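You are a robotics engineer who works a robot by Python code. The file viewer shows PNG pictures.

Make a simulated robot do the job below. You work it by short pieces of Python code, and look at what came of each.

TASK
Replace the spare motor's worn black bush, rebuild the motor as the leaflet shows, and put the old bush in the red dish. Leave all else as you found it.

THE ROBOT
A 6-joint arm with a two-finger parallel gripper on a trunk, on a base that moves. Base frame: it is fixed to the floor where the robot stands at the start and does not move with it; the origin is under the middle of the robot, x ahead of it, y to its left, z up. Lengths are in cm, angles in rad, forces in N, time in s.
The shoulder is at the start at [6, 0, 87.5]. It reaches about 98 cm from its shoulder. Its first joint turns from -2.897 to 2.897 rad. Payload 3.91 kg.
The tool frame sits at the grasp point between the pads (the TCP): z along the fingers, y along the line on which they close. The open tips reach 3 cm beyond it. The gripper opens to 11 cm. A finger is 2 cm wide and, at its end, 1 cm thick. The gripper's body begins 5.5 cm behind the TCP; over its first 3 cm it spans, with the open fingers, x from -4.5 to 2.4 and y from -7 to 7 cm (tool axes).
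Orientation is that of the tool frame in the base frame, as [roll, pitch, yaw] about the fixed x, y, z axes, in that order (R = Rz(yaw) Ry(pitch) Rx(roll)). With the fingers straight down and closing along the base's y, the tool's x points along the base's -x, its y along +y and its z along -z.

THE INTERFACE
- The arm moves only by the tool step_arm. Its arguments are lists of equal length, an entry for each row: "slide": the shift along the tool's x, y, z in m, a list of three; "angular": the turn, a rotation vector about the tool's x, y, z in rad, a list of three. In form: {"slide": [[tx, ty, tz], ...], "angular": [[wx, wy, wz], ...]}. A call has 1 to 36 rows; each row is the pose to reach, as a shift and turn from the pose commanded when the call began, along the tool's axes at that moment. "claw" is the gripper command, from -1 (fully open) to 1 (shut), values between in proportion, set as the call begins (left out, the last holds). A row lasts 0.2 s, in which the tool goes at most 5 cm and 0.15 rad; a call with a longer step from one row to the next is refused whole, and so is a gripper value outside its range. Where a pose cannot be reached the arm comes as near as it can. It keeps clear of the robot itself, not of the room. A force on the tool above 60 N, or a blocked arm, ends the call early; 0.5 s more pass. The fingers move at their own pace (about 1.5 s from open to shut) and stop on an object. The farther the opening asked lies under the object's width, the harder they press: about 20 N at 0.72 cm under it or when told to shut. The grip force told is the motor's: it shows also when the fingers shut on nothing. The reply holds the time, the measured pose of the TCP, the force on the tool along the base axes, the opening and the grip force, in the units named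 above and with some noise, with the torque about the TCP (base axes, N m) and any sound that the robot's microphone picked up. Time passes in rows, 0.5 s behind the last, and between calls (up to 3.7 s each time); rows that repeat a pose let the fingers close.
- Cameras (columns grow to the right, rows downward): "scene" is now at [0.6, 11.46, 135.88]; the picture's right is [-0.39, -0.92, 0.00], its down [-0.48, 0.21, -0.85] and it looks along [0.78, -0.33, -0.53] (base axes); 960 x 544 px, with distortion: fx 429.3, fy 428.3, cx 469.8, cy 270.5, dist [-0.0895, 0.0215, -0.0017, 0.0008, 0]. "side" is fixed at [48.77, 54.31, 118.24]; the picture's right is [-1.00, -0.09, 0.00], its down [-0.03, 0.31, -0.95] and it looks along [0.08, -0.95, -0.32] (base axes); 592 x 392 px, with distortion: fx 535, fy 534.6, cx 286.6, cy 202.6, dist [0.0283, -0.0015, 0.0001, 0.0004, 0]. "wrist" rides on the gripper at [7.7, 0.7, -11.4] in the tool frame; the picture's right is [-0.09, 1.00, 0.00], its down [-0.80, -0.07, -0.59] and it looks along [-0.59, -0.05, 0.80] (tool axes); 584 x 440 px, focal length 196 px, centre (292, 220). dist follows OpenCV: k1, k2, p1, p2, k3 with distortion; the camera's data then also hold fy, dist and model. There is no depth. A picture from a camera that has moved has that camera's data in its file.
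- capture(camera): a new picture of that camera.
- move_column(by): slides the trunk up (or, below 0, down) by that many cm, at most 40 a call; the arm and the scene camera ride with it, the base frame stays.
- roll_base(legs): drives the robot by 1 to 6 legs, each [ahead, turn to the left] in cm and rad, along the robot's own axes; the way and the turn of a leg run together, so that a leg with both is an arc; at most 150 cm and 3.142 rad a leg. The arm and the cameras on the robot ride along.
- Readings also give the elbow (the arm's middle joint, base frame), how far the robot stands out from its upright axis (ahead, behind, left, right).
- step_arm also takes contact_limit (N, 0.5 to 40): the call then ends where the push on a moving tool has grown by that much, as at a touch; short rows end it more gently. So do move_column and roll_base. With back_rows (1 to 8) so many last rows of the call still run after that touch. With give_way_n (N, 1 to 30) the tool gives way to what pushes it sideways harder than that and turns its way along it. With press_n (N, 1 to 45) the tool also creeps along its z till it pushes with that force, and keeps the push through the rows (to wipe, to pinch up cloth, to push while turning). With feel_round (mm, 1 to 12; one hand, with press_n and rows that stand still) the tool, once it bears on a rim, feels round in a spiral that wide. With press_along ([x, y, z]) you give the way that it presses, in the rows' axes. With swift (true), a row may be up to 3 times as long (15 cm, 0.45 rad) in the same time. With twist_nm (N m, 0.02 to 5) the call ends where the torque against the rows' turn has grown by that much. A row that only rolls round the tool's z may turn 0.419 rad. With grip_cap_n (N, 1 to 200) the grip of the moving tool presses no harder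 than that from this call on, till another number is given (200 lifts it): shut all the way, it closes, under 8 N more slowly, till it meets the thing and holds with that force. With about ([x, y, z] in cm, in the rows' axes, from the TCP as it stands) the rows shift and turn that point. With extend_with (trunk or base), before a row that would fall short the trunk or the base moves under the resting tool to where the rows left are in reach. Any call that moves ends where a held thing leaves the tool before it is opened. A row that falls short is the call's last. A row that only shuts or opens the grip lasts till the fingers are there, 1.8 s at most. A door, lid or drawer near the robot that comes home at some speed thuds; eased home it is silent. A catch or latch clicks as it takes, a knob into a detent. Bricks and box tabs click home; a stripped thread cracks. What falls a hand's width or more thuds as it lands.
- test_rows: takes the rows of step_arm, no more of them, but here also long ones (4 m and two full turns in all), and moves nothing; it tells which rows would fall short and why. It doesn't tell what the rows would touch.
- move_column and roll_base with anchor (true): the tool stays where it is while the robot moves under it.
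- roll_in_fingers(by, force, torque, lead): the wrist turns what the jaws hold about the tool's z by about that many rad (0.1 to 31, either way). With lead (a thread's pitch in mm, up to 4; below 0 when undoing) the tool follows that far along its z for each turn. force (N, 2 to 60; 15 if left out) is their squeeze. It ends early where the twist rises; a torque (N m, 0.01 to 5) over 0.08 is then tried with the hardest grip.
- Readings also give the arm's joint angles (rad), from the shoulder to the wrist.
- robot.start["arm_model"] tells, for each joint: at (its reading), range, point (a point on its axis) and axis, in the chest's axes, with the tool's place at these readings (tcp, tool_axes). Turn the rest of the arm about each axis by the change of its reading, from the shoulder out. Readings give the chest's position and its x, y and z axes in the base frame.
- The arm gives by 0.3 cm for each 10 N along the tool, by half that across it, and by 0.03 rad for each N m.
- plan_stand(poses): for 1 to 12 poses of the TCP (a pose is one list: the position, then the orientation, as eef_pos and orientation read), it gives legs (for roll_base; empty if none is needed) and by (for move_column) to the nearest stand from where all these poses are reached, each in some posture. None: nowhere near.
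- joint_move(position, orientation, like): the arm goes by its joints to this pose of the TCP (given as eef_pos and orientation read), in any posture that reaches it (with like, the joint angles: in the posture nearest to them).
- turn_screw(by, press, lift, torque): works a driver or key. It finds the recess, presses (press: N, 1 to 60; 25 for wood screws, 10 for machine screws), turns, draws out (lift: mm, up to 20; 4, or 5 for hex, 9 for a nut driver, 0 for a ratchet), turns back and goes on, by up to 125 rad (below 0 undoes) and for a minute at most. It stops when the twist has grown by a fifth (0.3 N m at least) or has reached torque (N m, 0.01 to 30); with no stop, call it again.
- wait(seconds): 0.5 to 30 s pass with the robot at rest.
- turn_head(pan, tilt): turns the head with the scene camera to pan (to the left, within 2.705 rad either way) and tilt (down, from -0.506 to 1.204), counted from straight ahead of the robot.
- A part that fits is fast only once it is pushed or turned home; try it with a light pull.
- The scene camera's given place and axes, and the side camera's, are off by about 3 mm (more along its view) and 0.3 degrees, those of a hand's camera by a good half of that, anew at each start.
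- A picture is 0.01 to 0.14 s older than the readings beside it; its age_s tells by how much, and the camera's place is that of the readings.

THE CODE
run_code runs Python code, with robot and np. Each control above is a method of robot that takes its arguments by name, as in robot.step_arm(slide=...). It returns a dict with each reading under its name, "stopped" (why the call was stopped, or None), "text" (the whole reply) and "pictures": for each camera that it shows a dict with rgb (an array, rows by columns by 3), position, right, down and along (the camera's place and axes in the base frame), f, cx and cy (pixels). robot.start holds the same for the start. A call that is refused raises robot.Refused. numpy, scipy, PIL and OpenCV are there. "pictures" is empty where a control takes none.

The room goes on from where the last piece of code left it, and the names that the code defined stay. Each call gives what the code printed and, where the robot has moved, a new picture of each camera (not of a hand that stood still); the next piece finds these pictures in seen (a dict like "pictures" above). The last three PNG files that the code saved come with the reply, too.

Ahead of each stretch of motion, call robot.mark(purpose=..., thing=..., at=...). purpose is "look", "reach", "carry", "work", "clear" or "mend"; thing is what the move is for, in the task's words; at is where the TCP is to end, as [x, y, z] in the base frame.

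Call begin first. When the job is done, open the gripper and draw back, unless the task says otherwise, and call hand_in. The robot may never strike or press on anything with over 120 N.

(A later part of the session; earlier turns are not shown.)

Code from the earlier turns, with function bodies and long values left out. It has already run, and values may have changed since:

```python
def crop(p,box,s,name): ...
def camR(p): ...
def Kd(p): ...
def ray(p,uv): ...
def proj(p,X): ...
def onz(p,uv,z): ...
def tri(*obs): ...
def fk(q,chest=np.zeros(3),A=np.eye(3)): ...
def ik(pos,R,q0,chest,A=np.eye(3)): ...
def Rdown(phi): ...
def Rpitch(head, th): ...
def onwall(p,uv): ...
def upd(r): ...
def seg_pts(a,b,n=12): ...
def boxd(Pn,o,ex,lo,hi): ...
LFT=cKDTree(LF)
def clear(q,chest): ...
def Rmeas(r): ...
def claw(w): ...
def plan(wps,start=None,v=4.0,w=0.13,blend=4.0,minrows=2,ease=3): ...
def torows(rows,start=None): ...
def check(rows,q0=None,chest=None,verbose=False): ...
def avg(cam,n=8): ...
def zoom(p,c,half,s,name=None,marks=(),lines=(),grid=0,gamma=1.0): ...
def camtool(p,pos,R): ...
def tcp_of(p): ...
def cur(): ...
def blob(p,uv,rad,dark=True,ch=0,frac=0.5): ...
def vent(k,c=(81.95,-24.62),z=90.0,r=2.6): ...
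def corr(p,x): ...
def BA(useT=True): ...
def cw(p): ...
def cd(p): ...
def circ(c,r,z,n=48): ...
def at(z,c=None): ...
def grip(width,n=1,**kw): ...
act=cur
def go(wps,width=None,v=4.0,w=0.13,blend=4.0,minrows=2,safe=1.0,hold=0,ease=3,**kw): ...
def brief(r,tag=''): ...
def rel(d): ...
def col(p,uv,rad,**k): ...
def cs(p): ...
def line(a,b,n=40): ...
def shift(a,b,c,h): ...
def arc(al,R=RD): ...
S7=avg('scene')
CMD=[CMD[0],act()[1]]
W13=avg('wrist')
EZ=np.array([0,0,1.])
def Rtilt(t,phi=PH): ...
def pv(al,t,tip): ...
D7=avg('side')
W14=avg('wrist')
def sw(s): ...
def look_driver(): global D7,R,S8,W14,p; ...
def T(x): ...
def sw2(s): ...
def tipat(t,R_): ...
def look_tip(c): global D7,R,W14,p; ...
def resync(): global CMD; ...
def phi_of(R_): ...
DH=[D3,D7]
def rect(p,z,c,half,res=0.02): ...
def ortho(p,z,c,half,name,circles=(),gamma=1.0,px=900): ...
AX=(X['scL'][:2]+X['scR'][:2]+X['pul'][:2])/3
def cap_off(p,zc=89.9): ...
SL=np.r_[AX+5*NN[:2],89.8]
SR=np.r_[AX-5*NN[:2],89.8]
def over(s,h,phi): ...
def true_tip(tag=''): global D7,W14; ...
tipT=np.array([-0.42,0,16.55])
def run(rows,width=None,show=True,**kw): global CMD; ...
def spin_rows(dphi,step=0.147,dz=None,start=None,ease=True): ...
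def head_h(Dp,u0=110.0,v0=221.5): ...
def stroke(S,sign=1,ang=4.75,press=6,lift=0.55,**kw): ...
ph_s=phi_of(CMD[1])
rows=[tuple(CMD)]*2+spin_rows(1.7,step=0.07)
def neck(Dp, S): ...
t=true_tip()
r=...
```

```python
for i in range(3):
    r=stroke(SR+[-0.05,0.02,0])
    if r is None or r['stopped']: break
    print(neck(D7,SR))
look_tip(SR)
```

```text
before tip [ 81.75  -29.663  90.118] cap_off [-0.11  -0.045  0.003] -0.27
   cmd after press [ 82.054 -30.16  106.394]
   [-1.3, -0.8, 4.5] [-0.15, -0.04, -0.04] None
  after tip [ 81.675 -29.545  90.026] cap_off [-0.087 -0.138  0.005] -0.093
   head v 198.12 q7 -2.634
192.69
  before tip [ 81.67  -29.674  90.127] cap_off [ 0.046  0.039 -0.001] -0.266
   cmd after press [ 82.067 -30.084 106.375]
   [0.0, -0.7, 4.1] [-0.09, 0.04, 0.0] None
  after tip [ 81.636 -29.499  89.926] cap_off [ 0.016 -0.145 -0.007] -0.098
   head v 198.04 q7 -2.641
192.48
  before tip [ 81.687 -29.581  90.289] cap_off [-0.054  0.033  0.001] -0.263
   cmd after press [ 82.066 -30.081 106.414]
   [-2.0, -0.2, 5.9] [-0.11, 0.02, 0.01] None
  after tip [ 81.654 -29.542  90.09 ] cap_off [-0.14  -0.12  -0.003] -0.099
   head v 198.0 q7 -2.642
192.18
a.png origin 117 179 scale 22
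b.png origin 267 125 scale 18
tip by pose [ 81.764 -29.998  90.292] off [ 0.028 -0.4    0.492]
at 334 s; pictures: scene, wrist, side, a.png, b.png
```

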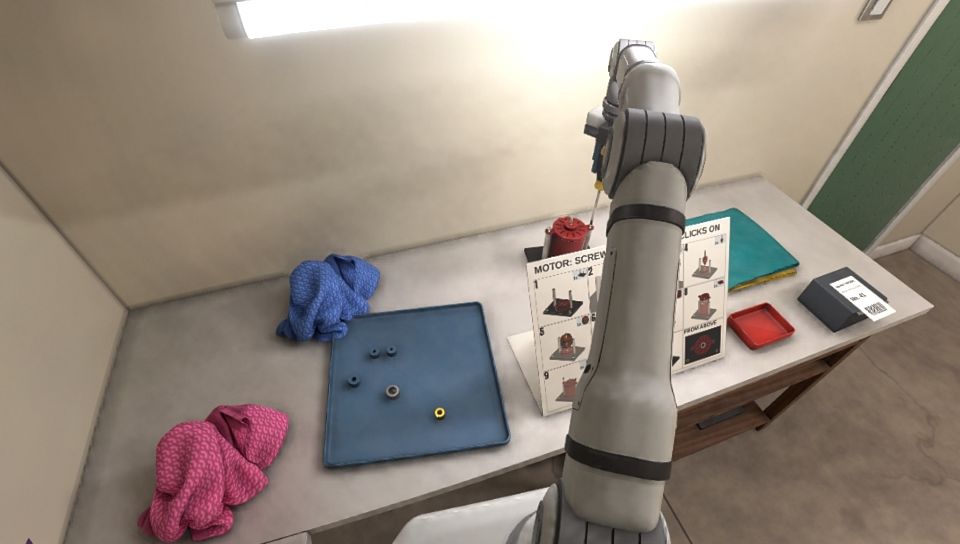

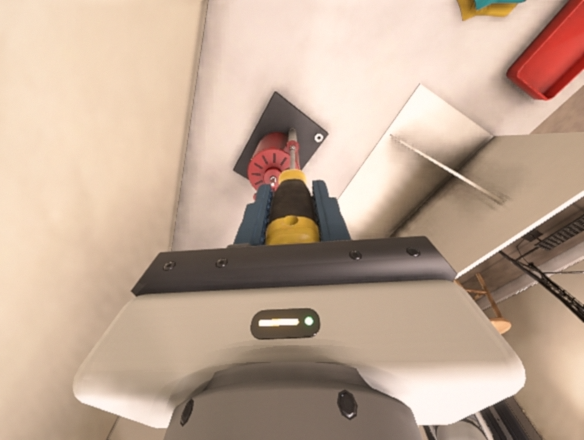

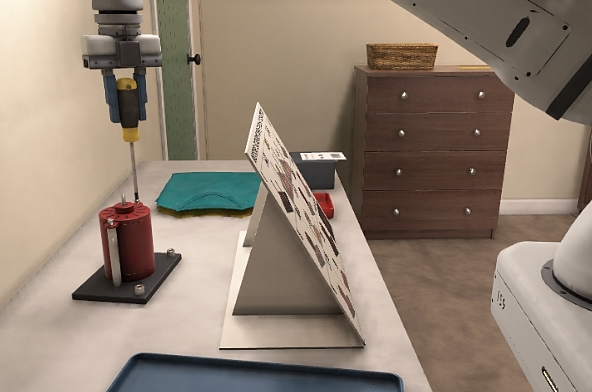

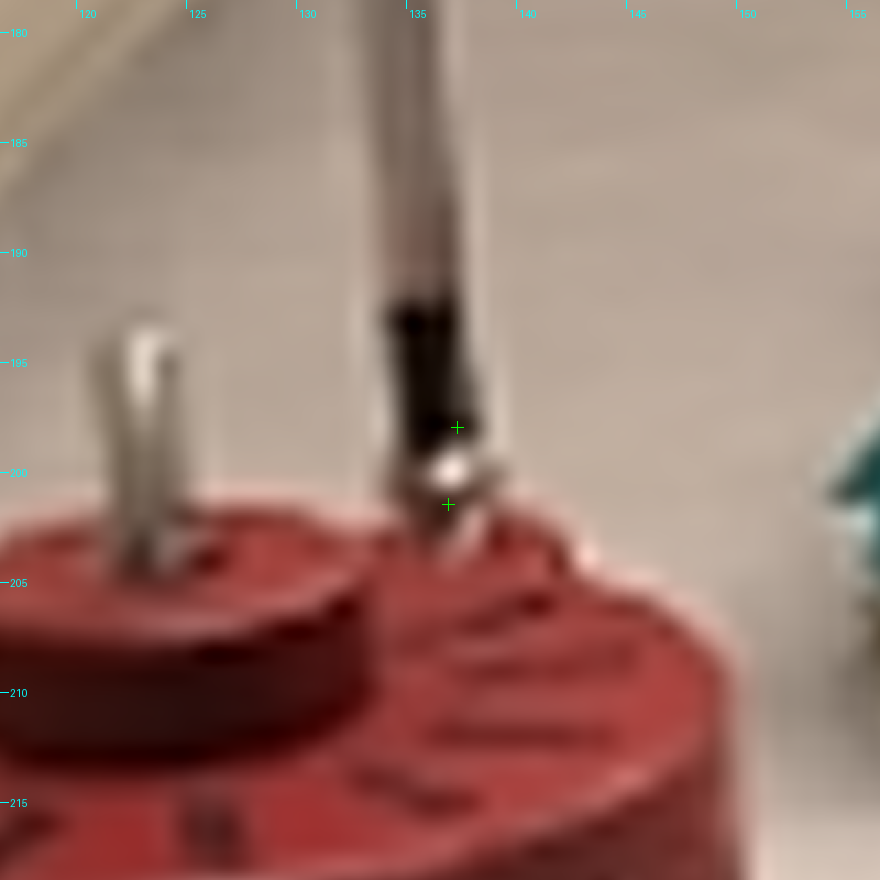

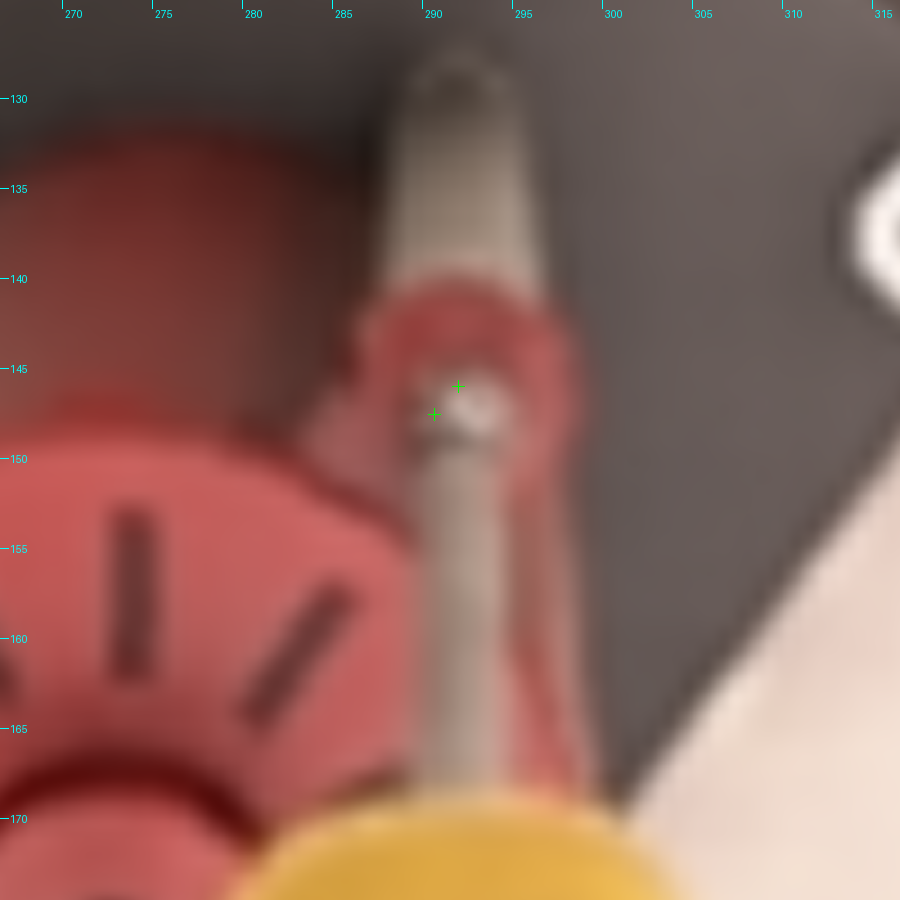

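```python
Dprev=D7
r=stroke(SR+[-0.05,0.02,0]);print(neck(D7,SR))
print(shift(Dprev,D7,(130,135),16))
look_tip(SR)
print([ (neck(d,SL+[0,0,0.3])) for d in DH[3:6]])
```

```text
before tip [ 81.735 -29.628  90.342] cap_off [-0.152 -0.021  0.003] -0.262
   cmd after press [ 82.027 -30.042 106.439]
   [0.2, -0.3, 4.4] [-0.09, -0.06, -0.01] None
  after tip [ 81.606 -29.527  90.079] cap_off [ 0.126  0.036 -0.01 ] -0.101
   head v 198.1 q7 -2.641
192.02
(array([ 0.11 , -0.223], dtype=float32), 0.997)
a.png origin 117 179 scale 22
b.png origin 267 125 scale 18
tip by pose [ 81.981 -29.828  90.282] off [ 0.245 -0.23   0.482]
[np.float64(211.6), np.float64(211.64), np.float64(211.61)]
at 347 s; pictures: scene, wrist, side, a.png, b.png
```

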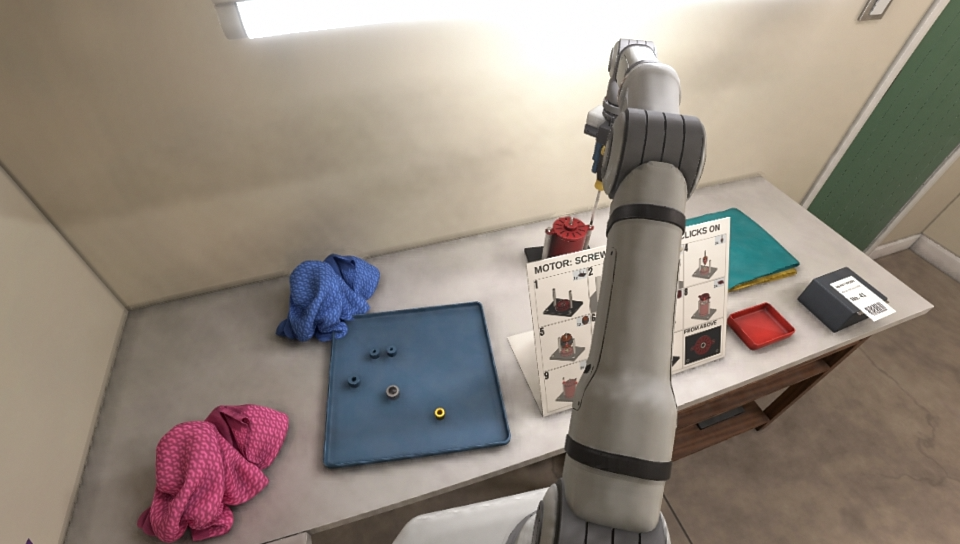

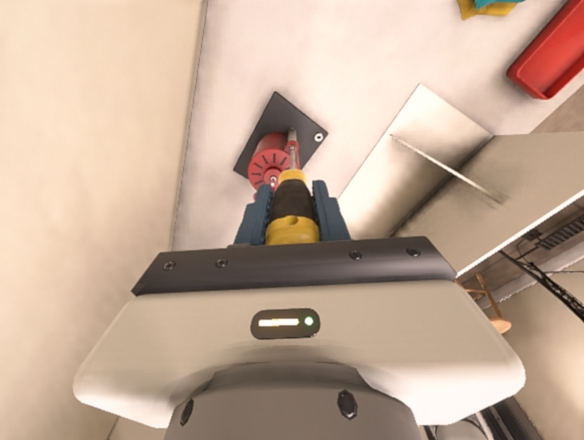

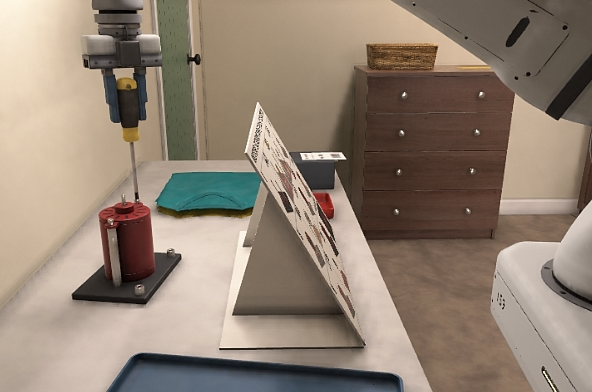

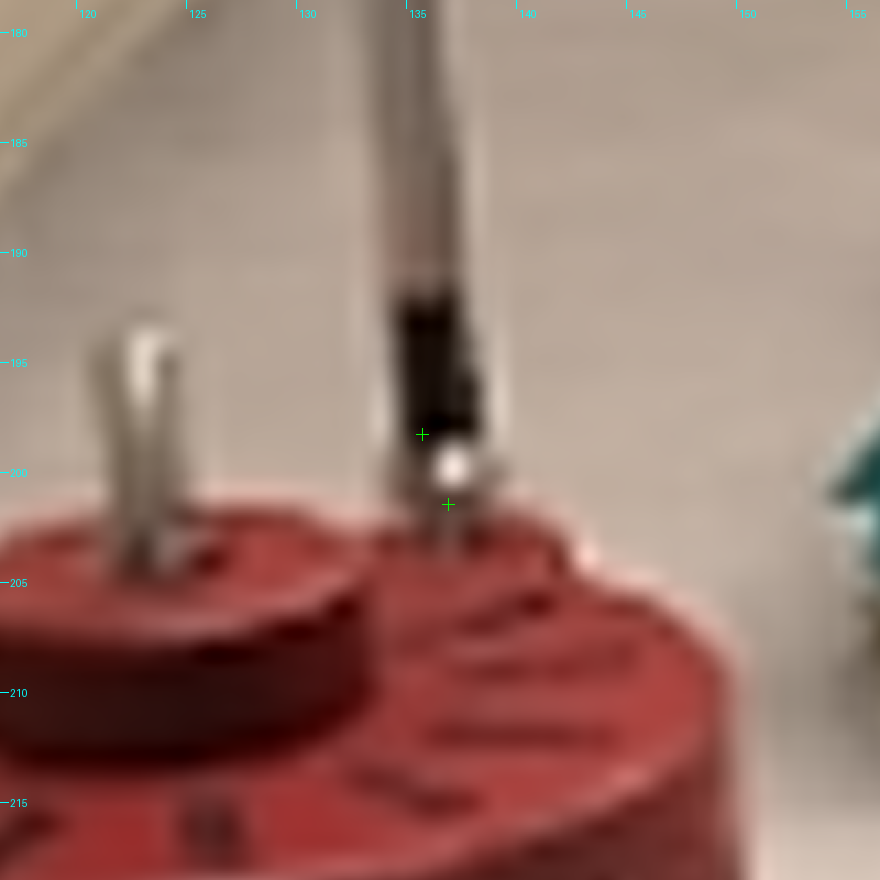

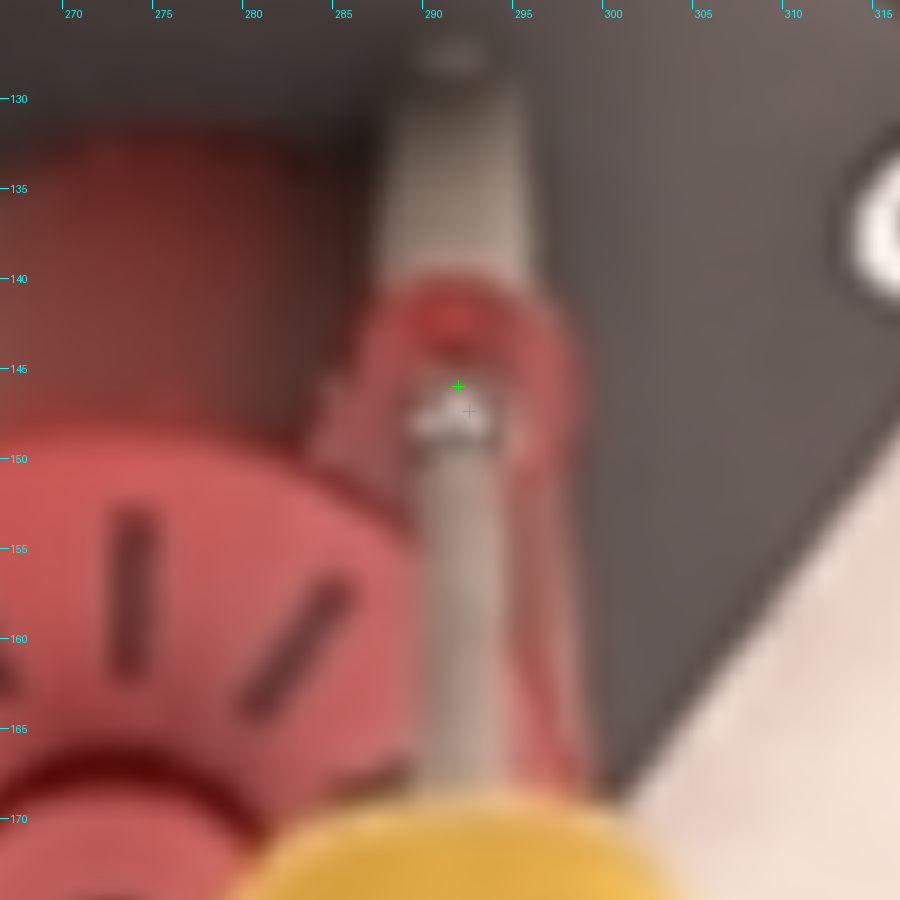

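```python
from scipy.optimize import brentq
def z_at(S,v): return brentq(lambda z:proj(cd(D7),[S[0],S[1],z])[1]-v,70,110)
print('near',z_at(SL,211.62),'far',z_at(SR,192.02),'far at start',z_at(SR,193.8))
print('heads at start: near',z_at(SL,222.0),'far',z_at(SR,201.4))
```

```text
near 91.45144408175015 far 91.47189062280417 far at start 91.1572129656018
heads at start: near 89.77938341440866 far 89.80579931738167
at 347 s; pictures: none, as the robot has not moved
```

```python
Dprev=D7
r=stroke(SR+[-0.05,0.02,0],ang=3.18);print(neck(D7,SR))
print(shift(Dprev,D7,(130,135),16))
zoom(W14,(292,195),(35,55),9,'a.png',grid=10)
```

```text
before tip [ 81.872 -29.486  90.384] cap_off [-0.076 -0.052  0.003] -0.28
   cmd after press [ 81.878 -30.115 106.501]
   [0.4, -1.1, 5.2] [-0.08, -0.06, 0.01] None
  after tip [ 81.617 -29.597  90.17 ] cap_off [-0.022 -0.033 -0.012] -0.099
   head v 198.02 q7 -2.642
192.05
(array([0.569, 0.035], dtype=float32), 0.998)
a.png origin 257 140 scale 9
at 356 s; pictures: scene, wrist, side, a.png
```

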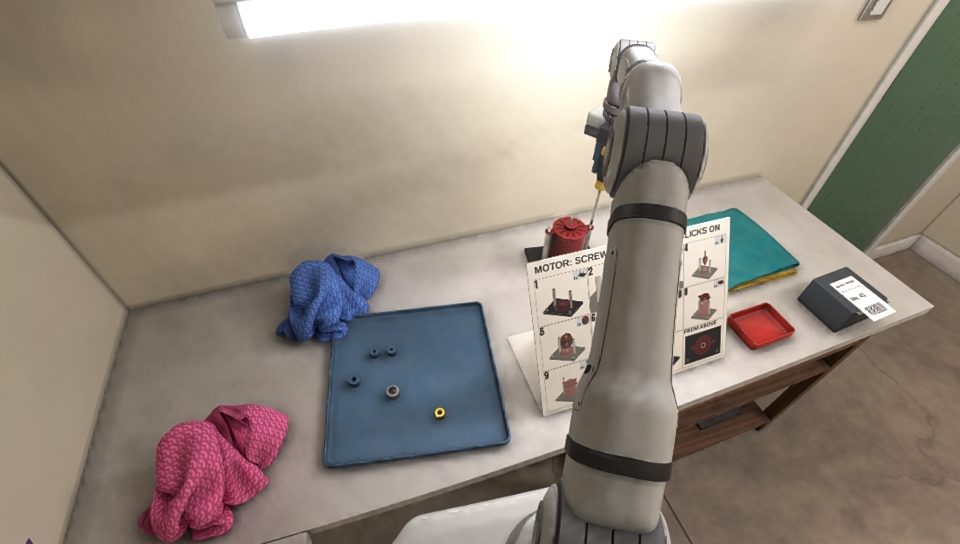

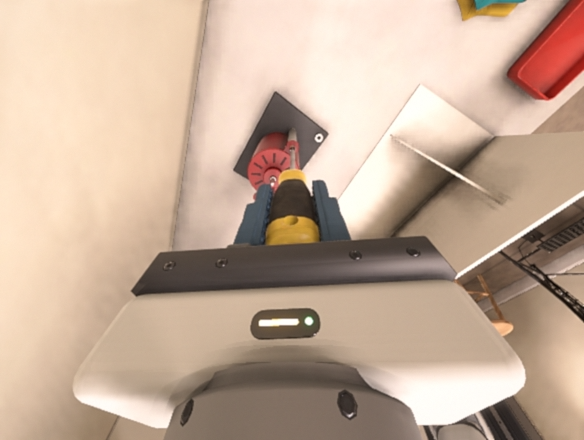

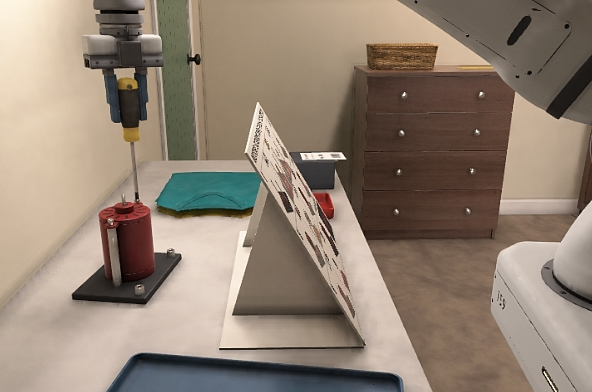

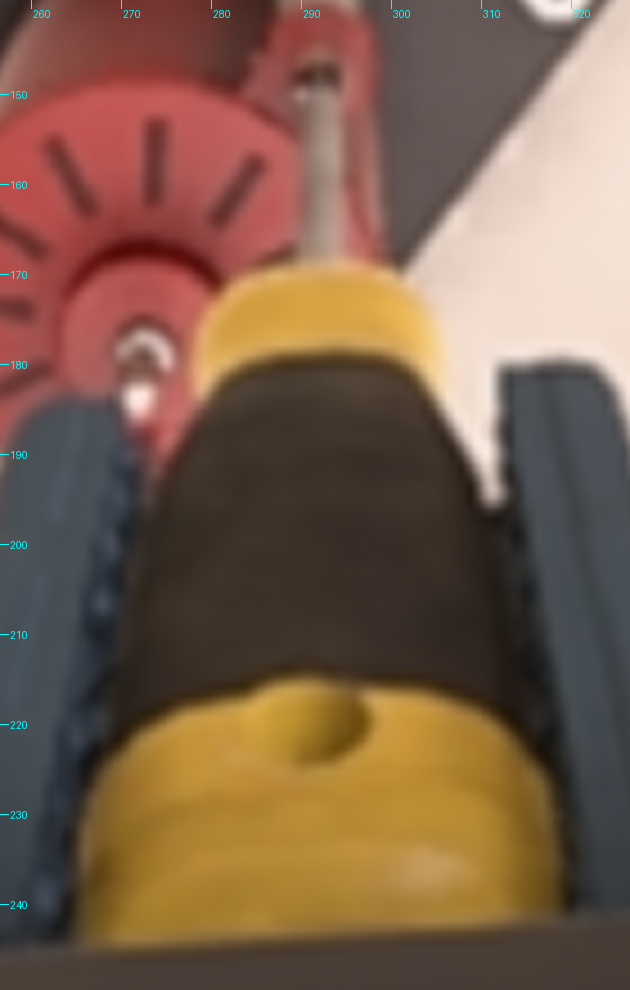

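```python
PHD=np.pi-0.075;ND=np.array([np.cos(PHD),np.sin(PHD),0])   # ND points from the tip to the handle
TP=np.array([70.7,7.3,78.38]);tl0=np.radians(-24)
Rs=Rtilt(tl0,PHD)
robot.mark(purpose='carry',thing='screwdriver back to the tray',at=[55.2,8.4,81.6])
ph=phi_of(CMD[1])%(2*np.pi)
wps=[rel([0,0,1.6]),over(np.r_[AX,89.8]+[-3.2,-1,0],2.0,ph-0.3),over(np.array([77,-12,89.8]),1.0,ph-1.0),(np.array([72,4,85])-Rtilt(-0.15,PHD+0.3)@tipT,Rtilt(-0.15,PHD+0.3)),(TP+0.9*EZ-Rs@tipT,Rs)]
rows=plan(wps,start=CMD,v=3.5,w=0.14,blend=3);print(check(rows,verbose=False))
Cc=np.array([0,0,0.8]);L3=np.linalg.norm(tipT-Cc);v0=Rs@(Cc-tipT);alA=np.arctan2(v0[2],v0@ND);alB=np.arcsin((81.6-0.8-78.55)/L3)
def lay(s):
    al=alA+(alB-alA)*s;Rr=Rtilt(tl0*max(0,1-s/0.6),PHD)
    return (TP+0.15*s*EZ+L3*(np.cos(al)*ND+np.sin(al)*EZ)-Rr@Cc,Rr)
rows2=plan([lay(s) for s in np.linspace(0.1,1,10)],start=lay(0),v=1.0,w=0.05,blend=0.5,ease=2)
print(np.degrees([alA,alB]));print(check(rows+rows2))
check(rows2[::2],q0=[-0.15,0.5,0,2.0,0,0.3,0.2],verbose=True)
```

```text
{'leaflet': 2.0, 'lamp': 2.2, 'shelf': 8.1, 'wall': 7.2, 'err': 0.0, 'dq': 0.49, 'q4max': 2.28, 'q7': (-2.65, 1.2), 'n': 20}
[64.472  8.21 ]
{'leaflet': 2.0, 'lamp': 2.2, 'shelf': 8.1, 'wall': 7.2, 'err': 0.0, 'dq': 0.49, 'q4max': 2.28, 'q7': (-2.65, 1.24), 'n': 37}
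[63.303  7.856 93.167] [-0.218  0.395  0.     2.282 -0.975  0.137  1.241] 0.0 {'leaflet': 2.6, 'lamp': 12.5, 'shelf': 15.0, 'wall': 28.6}
[61.746  7.973 92.255] [-0.217  0.403  0.     2.281 -0.536  0.177  0.808] 0.0 {'leaflet': 2.6, 'lamp': 12.4, 'shelf': 14.7, 'wall': 30.3}
[60.202  8.089 91.062] [-0.215  0.423  0.     2.275 -0.279  0.235  0.555] 0.0 {'leaflet': 2.6, 'lamp': 12.2, 'shelf': 14.1, 'wall': 31.3}
[58.837  8.191 89.666] [-0.212  0.456  0.     2.264 -0.13   0.296  0.409] 0.0 {'leaflet': 2.7, 'lamp': 11.8, 'shelf': 13.2, 'wall': 31.8}
[57.679  8.278 88.094] [-0.207  0.5    0.     2.245 -0.034  0.357  0.314] 0.0 {'leaflet': 2.6, 'lamp': 11.0, 'shelf': 12.0, 'wall': 32.1}
[56.703  8.352 86.4  ] [-0.208  0.54   0.     2.247 -0.     0.354  0.283] 0.0 {'leaflet': 2.6, 'lamp': 9.7, 'shelf': 11.1, 'wall': 32.2}
[55.921  8.41  84.609] [-0.213  0.577  0.     2.268 -0.     0.297  0.289] 0.0 {'leaflet': 2.8, 'lamp': 8.6, 'shelf': 10.4, 'wall': 33.0}
[55.377  8.451 82.732] [-0.217  0.622  0.     2.278 -0.     0.242  0.293] 0.0 {'leaflet': 3.2, 'lamp': 7.5, 'shelf': 9.8, 'wall': 33.5}
[55.15   8.468 81.58 ] [-0.219  0.651  0.     2.28  -0.     0.211  0.295] 0.0 {'leaflet': 3.4, 'lamp': 6.8, 'shelf': 9.5, 'wall': 33.7}
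at 356 s; pictures: none, as the robot has not moved
```

```python
PH0=np.pi+0.13;tl0=np.radians(-19);Rs=Rtilt(tl0,PH0)
Rm=Rdown(PH0+0.45)
wps=[rel([0,0,1.4]),over(np.r_[AX,89.8]+[-4.0,-1.5,0],1.5,ph-0.3),over(np.array([76.5,-14,89.8]),-1.0,ph-0.85),(np.array([73,0,83.5])-Rm@tipT,Rm),(TP+0.9*EZ-Rs@tipT,Rs)]
rows=plan(wps,start=CMD,v=3.5,w=0.14,blend=3);print(check(rows))
v0=Rs@(Cc-tipT);alA=np.arctan2(v0[2],np.hypot(v0[0],v0[1]))
def lay(s):
    al=alA+(alB-alA)*s;f=PH0+(PHD-PH0)*np.clip((s-0.2)/0.7,0,1);n_=np.array([np.cos(f),np.sin(f),0]);Rr=Rtilt(tl0*max(0,1-s/0.7),f)
    return (TP+0.15*s*EZ+L3*(np.cos(al)*n_+np.sin(al)*EZ)-Rr@Cc,Rr)
rows2=plan([lay(s) for s in np.linspace(0.1,1,10)],start=lay(0),v=1.0,w=0.05,blend=0.5,ease=2)
m=check(rows+rows2);print(m)
tips_=np.array([p_+R_@tipT for p_,R_ in rows]);print(tips_[:9])
if m['dq']<0.2 and min(m['leaflet'],m['lamp'])>1.8:
    r=run(rows)
    r=go([rel([0,0,-1.5])],v=0.2,ease=1,contact_limit=2.5,grip_cap_n=8)
```

```text
{'leaflet': 2.7, 'lamp': 3.3, 'shelf': 9.0, 'wall': 7.2, 'err': 0.0, 'dq': 0.18, 'q4max': 2.2, 'q7': (-2.65, 0.02), 'n': 19}
{'leaflet': 1.4, 'lamp': 3.3, 'shelf': 9.0, 'wall': 7.2, 'err': 0.0, 'dq': 0.18, 'q4max': 2.28, 'q7': (-2.65, 0.29), 'n': 38}
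[[ 81.621 -29.771  90.836]
 [ 80.89  -29.028  91.34 ]
 [ 79.368 -27.483  91.319]
 [ 78.131 -25.418  91.112]
 [ 77.574 -22.633  90.586]
 [ 77.205 -19.658  89.972]
 [ 76.836 -16.691  89.358]
 [ 76.405 -13.868  88.662]
 [ 75.847 -11.333  87.797]]
at 356 s; pictures: none, as the robot has not moved
```

```python
def clear(q,chest):
    p,R,J=fk(q,chest); out={}
    z=R[:,2];x=R[:,0];y=R[:,1]
    parts=[(seg_pts(J[1],J[3]),7.),(J[3][None],7.5),(seg_pts(J[3],J[5],20),5.3),(J[5][None],5.8),(seg_pts(J[5],p-12*z),4.8),(seg_pts(p-8.5*z-5*y-0.3*x,p-8.5*z+5*y-0.3*x),4.0),((p-12.5*z+8.7*x)[None],2.3),(seg_pts(p+2*z-5.8*y,p+2*z+5.8*y),1.2)]
    Pn=np.vstack([a for a,b in parts]);rad=np.concatenate([np.full(len(a),b) for a,b in parts])
    out['leaflet']=np.min(LFT.query(Pn)[0]-rad)
    o=np.array([59.5,0.6,0]);ex=(0.993,0.118)
    out['lamp']=np.min(boxd(Pn,o,ex,[-0.5,-120,141.3],[6,29,150])-rad)
    out['shelf']=np.min(boxd(Pn,o,ex,[-0.5,-120,147.5],[40,90,170])-rad)
    out['wall']=np.min((np.array([97.77,-15.58,0])-Pn)@np.array([0.994,0.11,0])-rad)
    return {k:round(float(v),1) for k,v in out.items()}
m=check(rows+rows2);print(m)
assert min(m['leaflet'],m['lamp'])>2.5
r=run(rows)
r=go([rel([0,0,-1.5])],v=0.2,ease=1,contact_limit=2.5)
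```

```text
{'leaflet': 3.6, 'lamp': 3.5, 'shelf': 9.2, 'wall': 9.2, 'err': 0.0, 'dq': 0.18, 'q4max': 2.28, 'q7': (-2.65, 0.29), 'n': 38}
 time_s: 359.8 | eef_pos: [64.94, 6.91, 94.42] | orientation: [-3.14, 0.33, -3.01] | force: [0.0, -0.6, -1.6] | moment: [-0.03, -0.01, -0.03] | grip_width: 3.17 | grip_force: 20.2 | chest position: [11.47, 0.07, 107.84]
   act [64.927  6.881 94.557] act-cmd [-0.037  0.331 -0.234] [-0.002  0.002  0.001]
{'leaflet': 4.2, 'lamp': 11.4, 'shelf': 14.7, 'wall': 28.2, 'err': 0.0, 'dq': 0.0, 'q4max': 2.21, 'q7': (0.02, 0.02), 'n': 9}
 time_s: 361.4 | eef_pos: [65.0, 6.75, 93.97] | orientation: [-3.14, 0.33, -3.01] | force: [-0.9, -0.3, 0.3] | moment: [-0.01, -0.03, 0.01] | grip_width: 3.17 | grip_force: 19.7 | chest position: [11.44, 0.07, 107.84] | stopped in row 6: the force on the tool changed by as much as was asked; the commanded pose now lies on the row's line, as far along as the tool got
   act [65.048  6.678 94.066] act-cmd [0.084 0.128 0.774] [-0.002 -0.001  0.002]
   cmd on line [64.964  6.55  94.019]
at 361 s; pictures: scene, wrist, side
```

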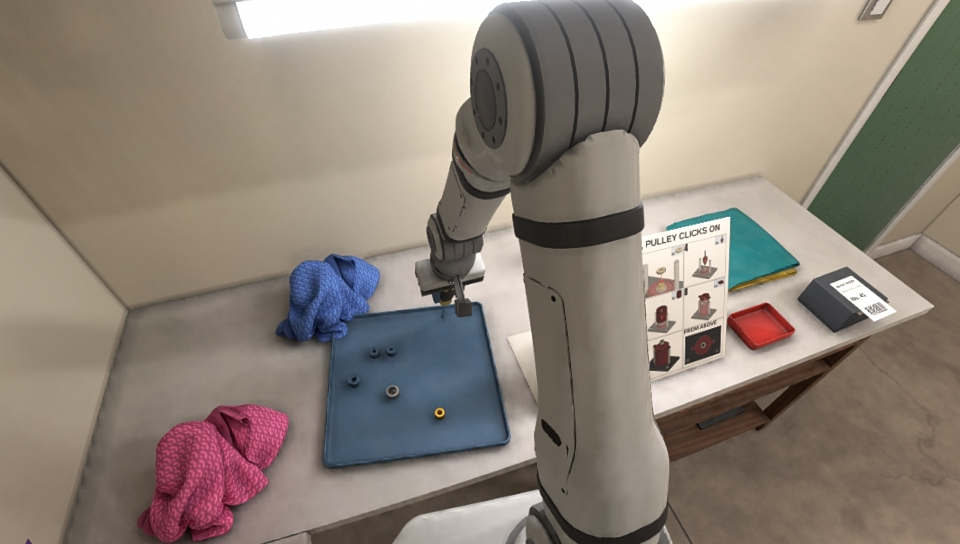

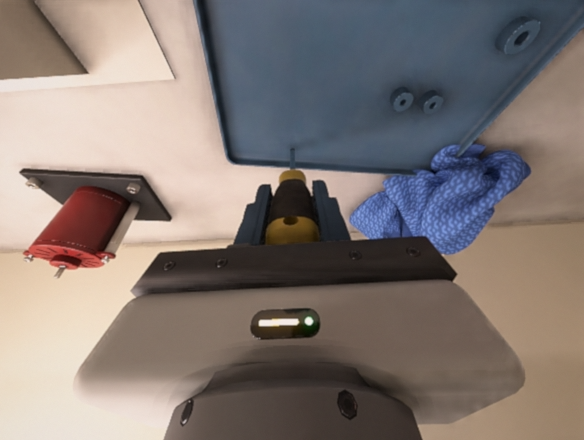

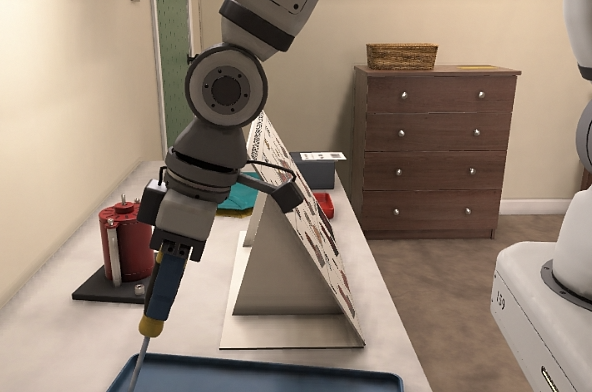

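```python
r=go([lay(s) for s in np.linspace(0.1,0.9,9)],v=1.2,w=0.06,blend=0.5,ease=2,grip_cap_n=8,contact_limit=10)
W16=avg('wrist');D9=avg('side');S9=avg('scene');p,R=act()
zoom(W16,(292,185),(60,65),8,'a.png',grid=10);zoom(W13,(292,185),(60,65),8,'b.png',grid=10)
```

```text
{'leaflet': 3.6, 'lamp': 8.3, 'shelf': 10.4, 'wall': 28.6, 'err': 0.0, 'dq': 0.04, 'q4max': 2.28, 'q7': (0.01, 0.29), 'n': 15}
 time_s: 367.9 | eef_pos: [55.77, 8.69, 83.22] | orientation: [3.14, 0.002, 3.066] | force: [1.8, -0.8, 0.2] | moment: [0.0, -0.07, 0.02] | grip_width: 3.18 | grip_force: 9.0 | chest position: [11.45, 0.07, 107.84]
   act [55.737  8.57  83.322] act-cmd [0.259 0.126 0.106] [ 0.002 -0.002  0.   ]
a.png origin 232 120 scale 8
b.png origin 232 120 scale 8
at 368 s; pictures: scene, wrist, side, a.png, b.png
```

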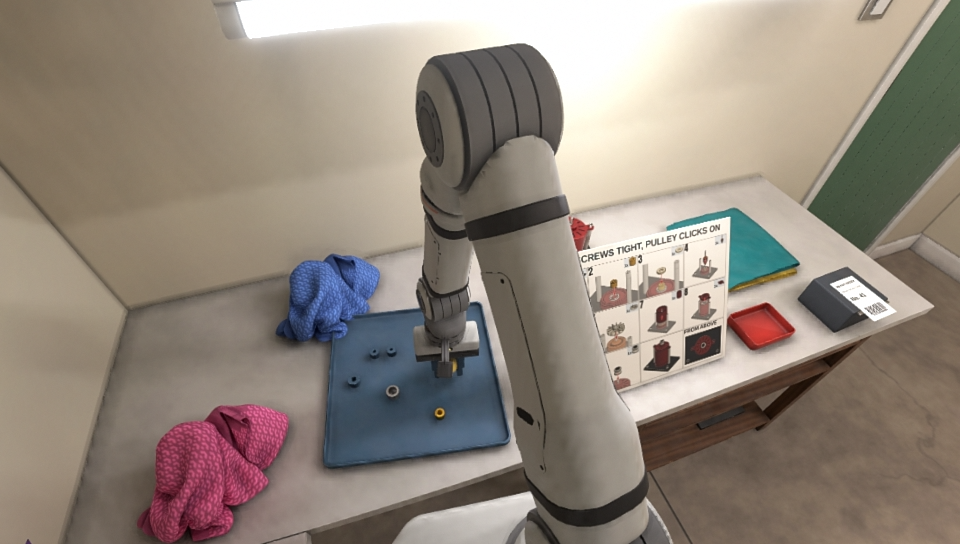

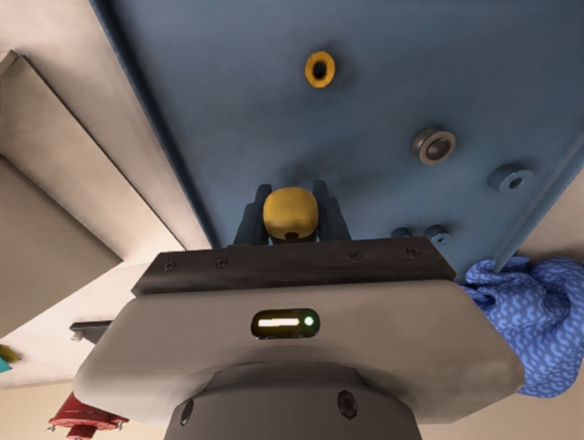

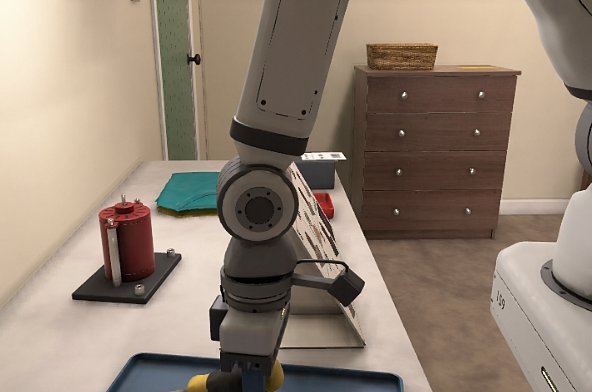

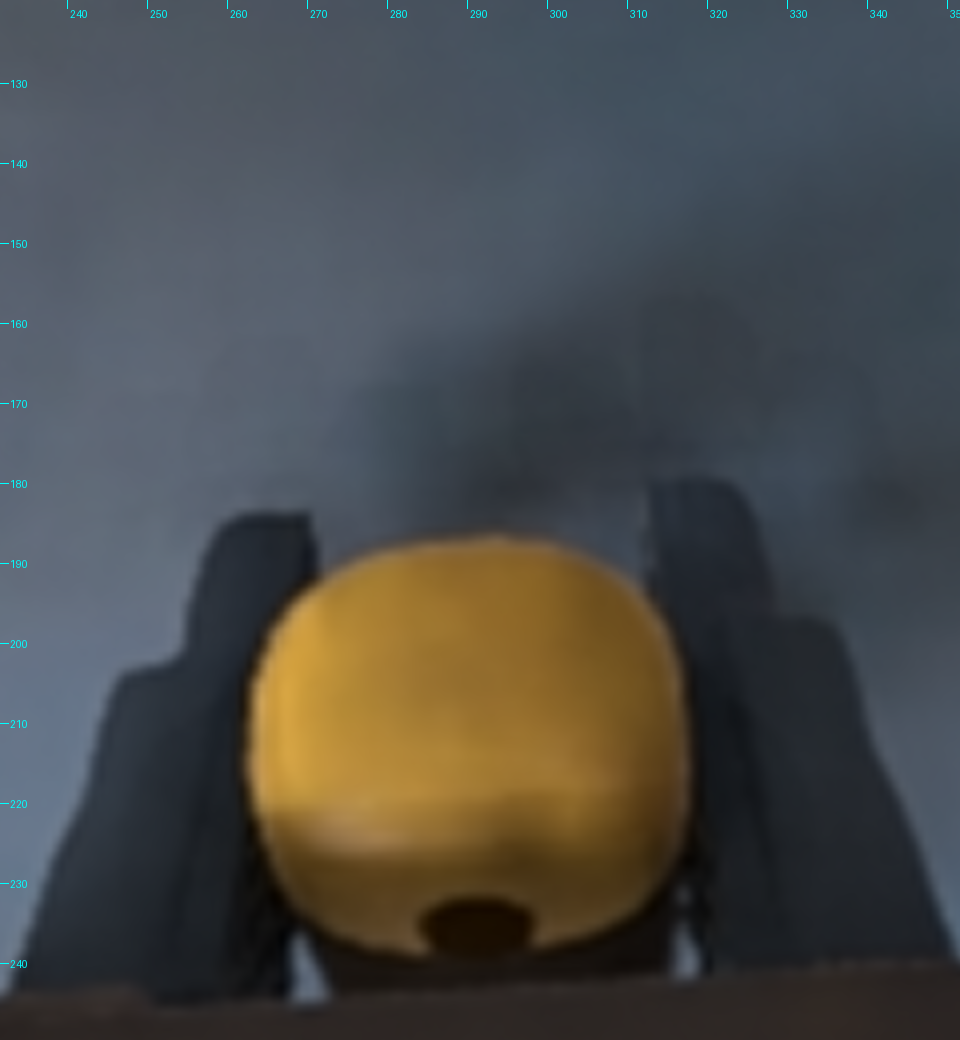

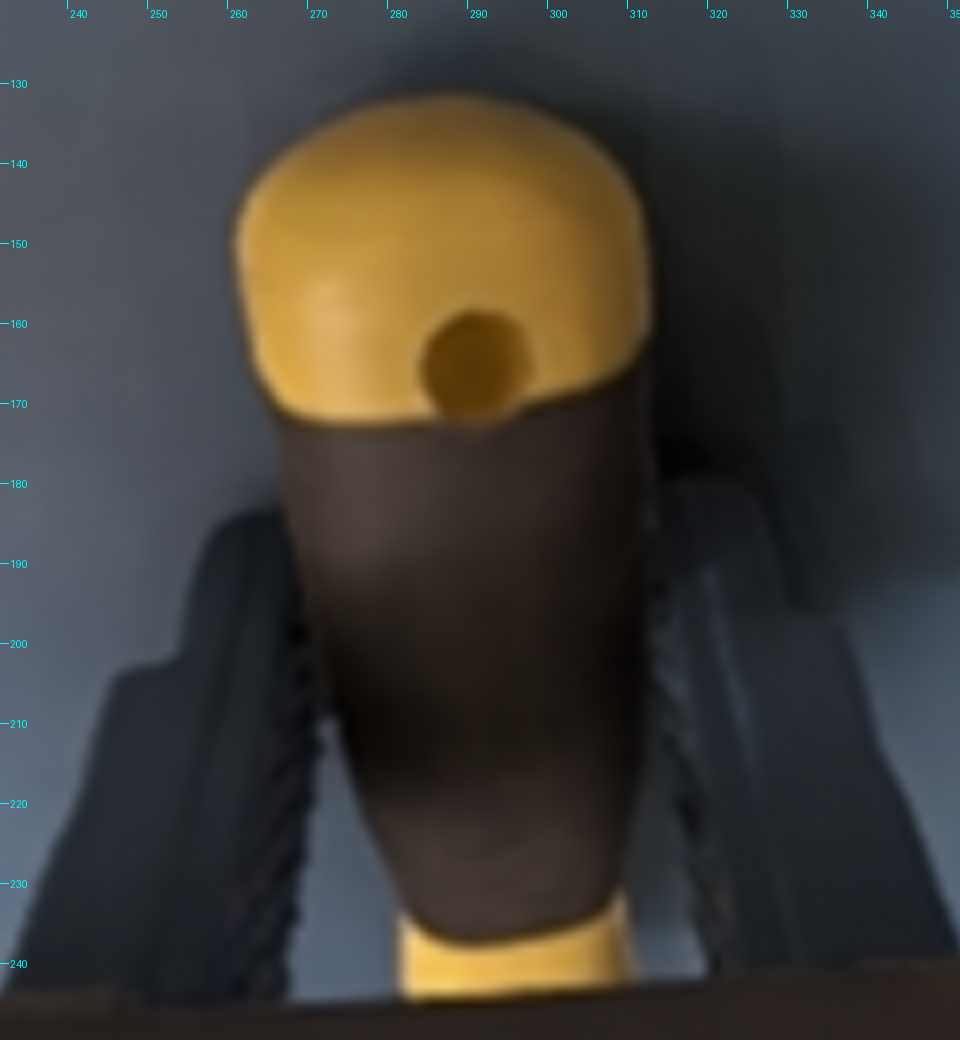

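```python
zoom(D9,(220,365),(90,27),7,'a.png',grid=10)
zoom(S9,(445,345),(45,55),9,'b.png',grid=10,gamma=0.8)
kn,e=tri((cd(D9),(272,376)),(cw(W16),(290,212.5)));print(kn,e,T(kn))
print(shift(S7,S9,(325,463),14),shift(S7,S9,(381,352),16))
```

```text
a.png origin 130 338 scale 7
b.png origin 400 290 scale 9
[54.508  8.685 84.708] [0.12, 0.12] [ 1.231  0.026 -1.388]
(array([-0.747, -0.367], dtype=float32), 0.961) (array([-0.073, -0.141], dtype=float32), 0.983)
at 368 s; pictures: a.png, b.png
```

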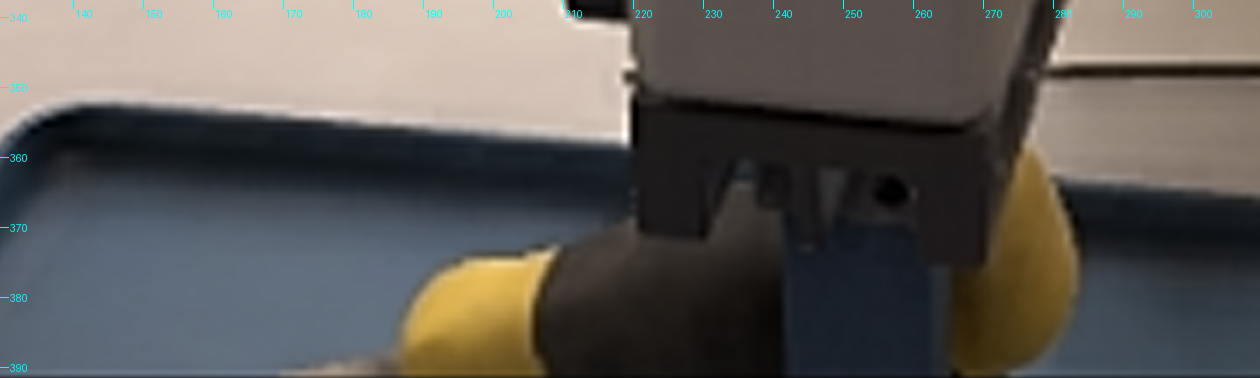

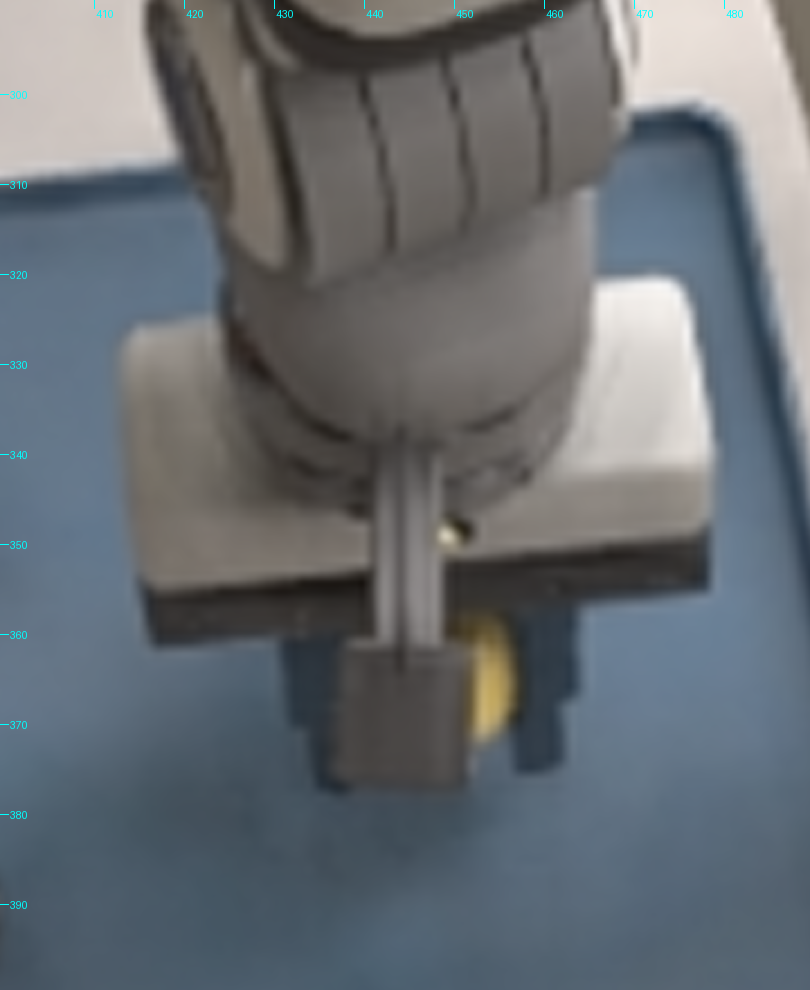

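```python
r=go([([53.6,8.6,81.6],Rdown(PHD))],v=0.8,ease=2)
r=grip(0,n=6,grip_cap_n=1)
W16=avg('wrist');zoom(W16,(292,195),(60,55),8,'a.png',grid=10)
```

```text
{'leaflet': 5.5, 'lamp': 7.6, 'shelf': 10.1, 'wall': 33.8, 'err': 0.0, 'dq': 0.02, 'q4max': 2.33, 'q7': (0.29, 0.31), 'n': 5}
 time_s: 369.2 | eef_pos: [53.76, 8.71, 81.43] | orientation: [3.14, 0.002, 3.066] | force: [-0.4, -0.6, -0.3] | moment: [0.01, -0.09, 0.0] | grip_width: 3.18 | grip_force: 8.3 | chest position: [11.45, 0.07, 107.84]
   act [53.789  8.709 81.653] act-cmd [0.189 0.109 0.053] [ 0.002 -0.005  0.001]
 time_s: 370.5 | eef_pos: [53.75, 8.82, 81.46] | orientation: [3.139, 0.001, 3.065] | force: [0.0, 0.2, -0.6] | mean force: [0.08, -0.05, -0.32] | moment: [0.02, -0.04, -0.02] | grip_width: 3.18 | grip_force: 2.1 | chest position: [11.45, 0.07, 107.84]
   at [53.749  8.756 81.514]
a.png origin 232 140 scale 8
at 371 s; pictures: scene, wrist, side, a.png
```

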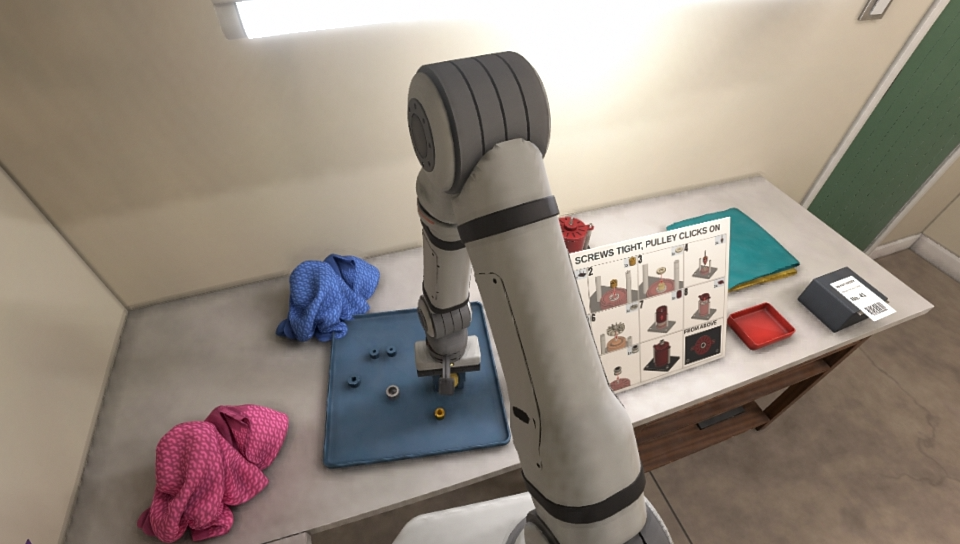

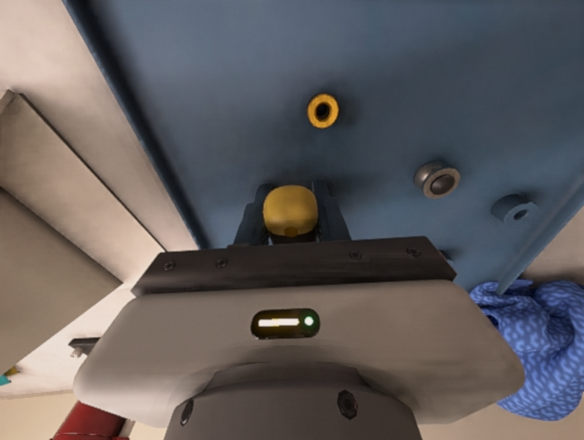

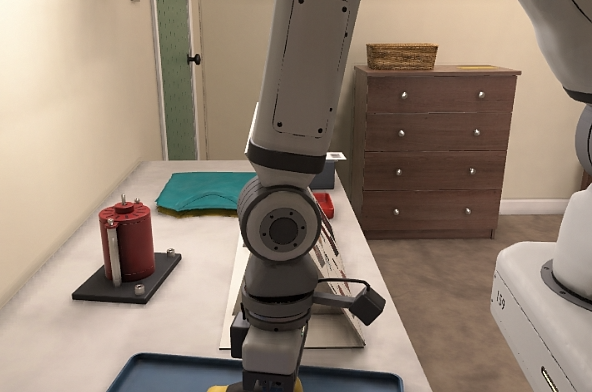

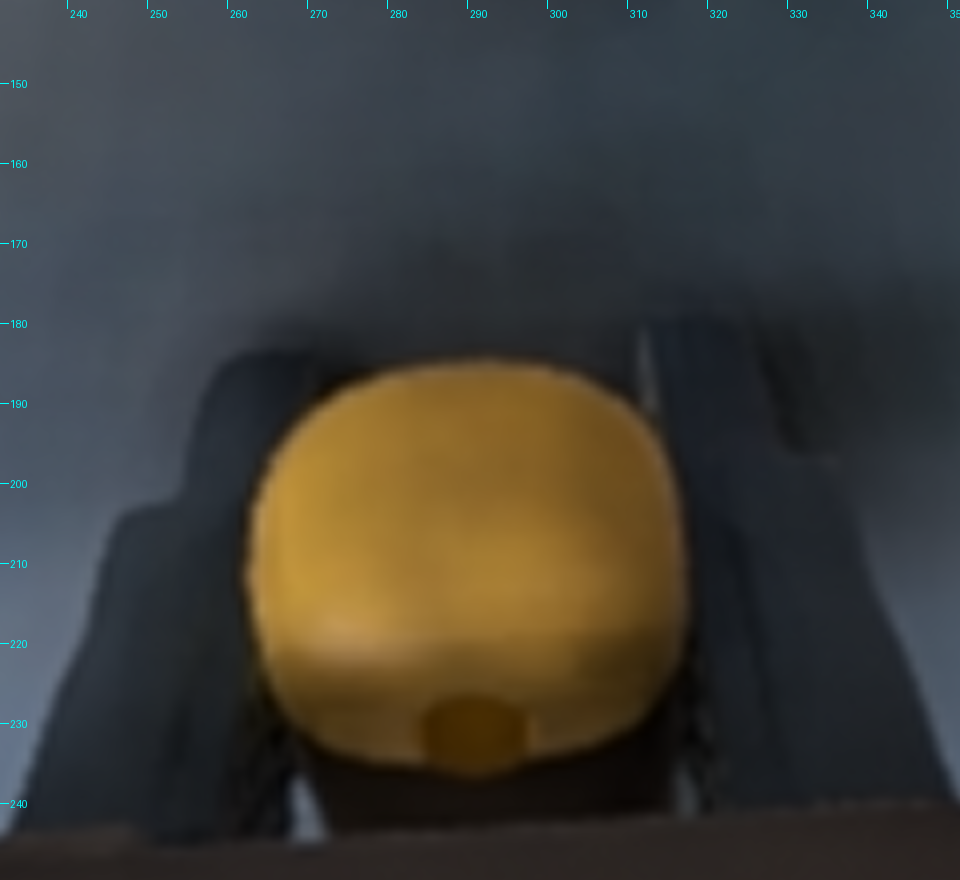

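```python
robot.mark(purpose='clear',thing='screwdriver',at=[53.6,8.6,87])
r=grip(3.75,n=2)
W16=avg('wrist');zoom(W16,(292,195),(60,55),8,'a.png',grid=10)
```

```text
time_s: 371.3 | eef_pos: [53.65, 8.78, 81.65] | orientation: [3.139, 0.001, 3.065] | force: [0.0, -0.6, -0.1] | mean force: [0.18, 0.37, -0.33] | moment: [0.01, 0.02, 0.0] | grip_width: 3.79 | grip_force: 0.2 | chest position: [11.45, 0.07, 107.84]
   at [53.751  8.856 81.614]
a.png origin 232 140 scale 8
at 371 s; pictures: scene, wrist, side, a.png
```

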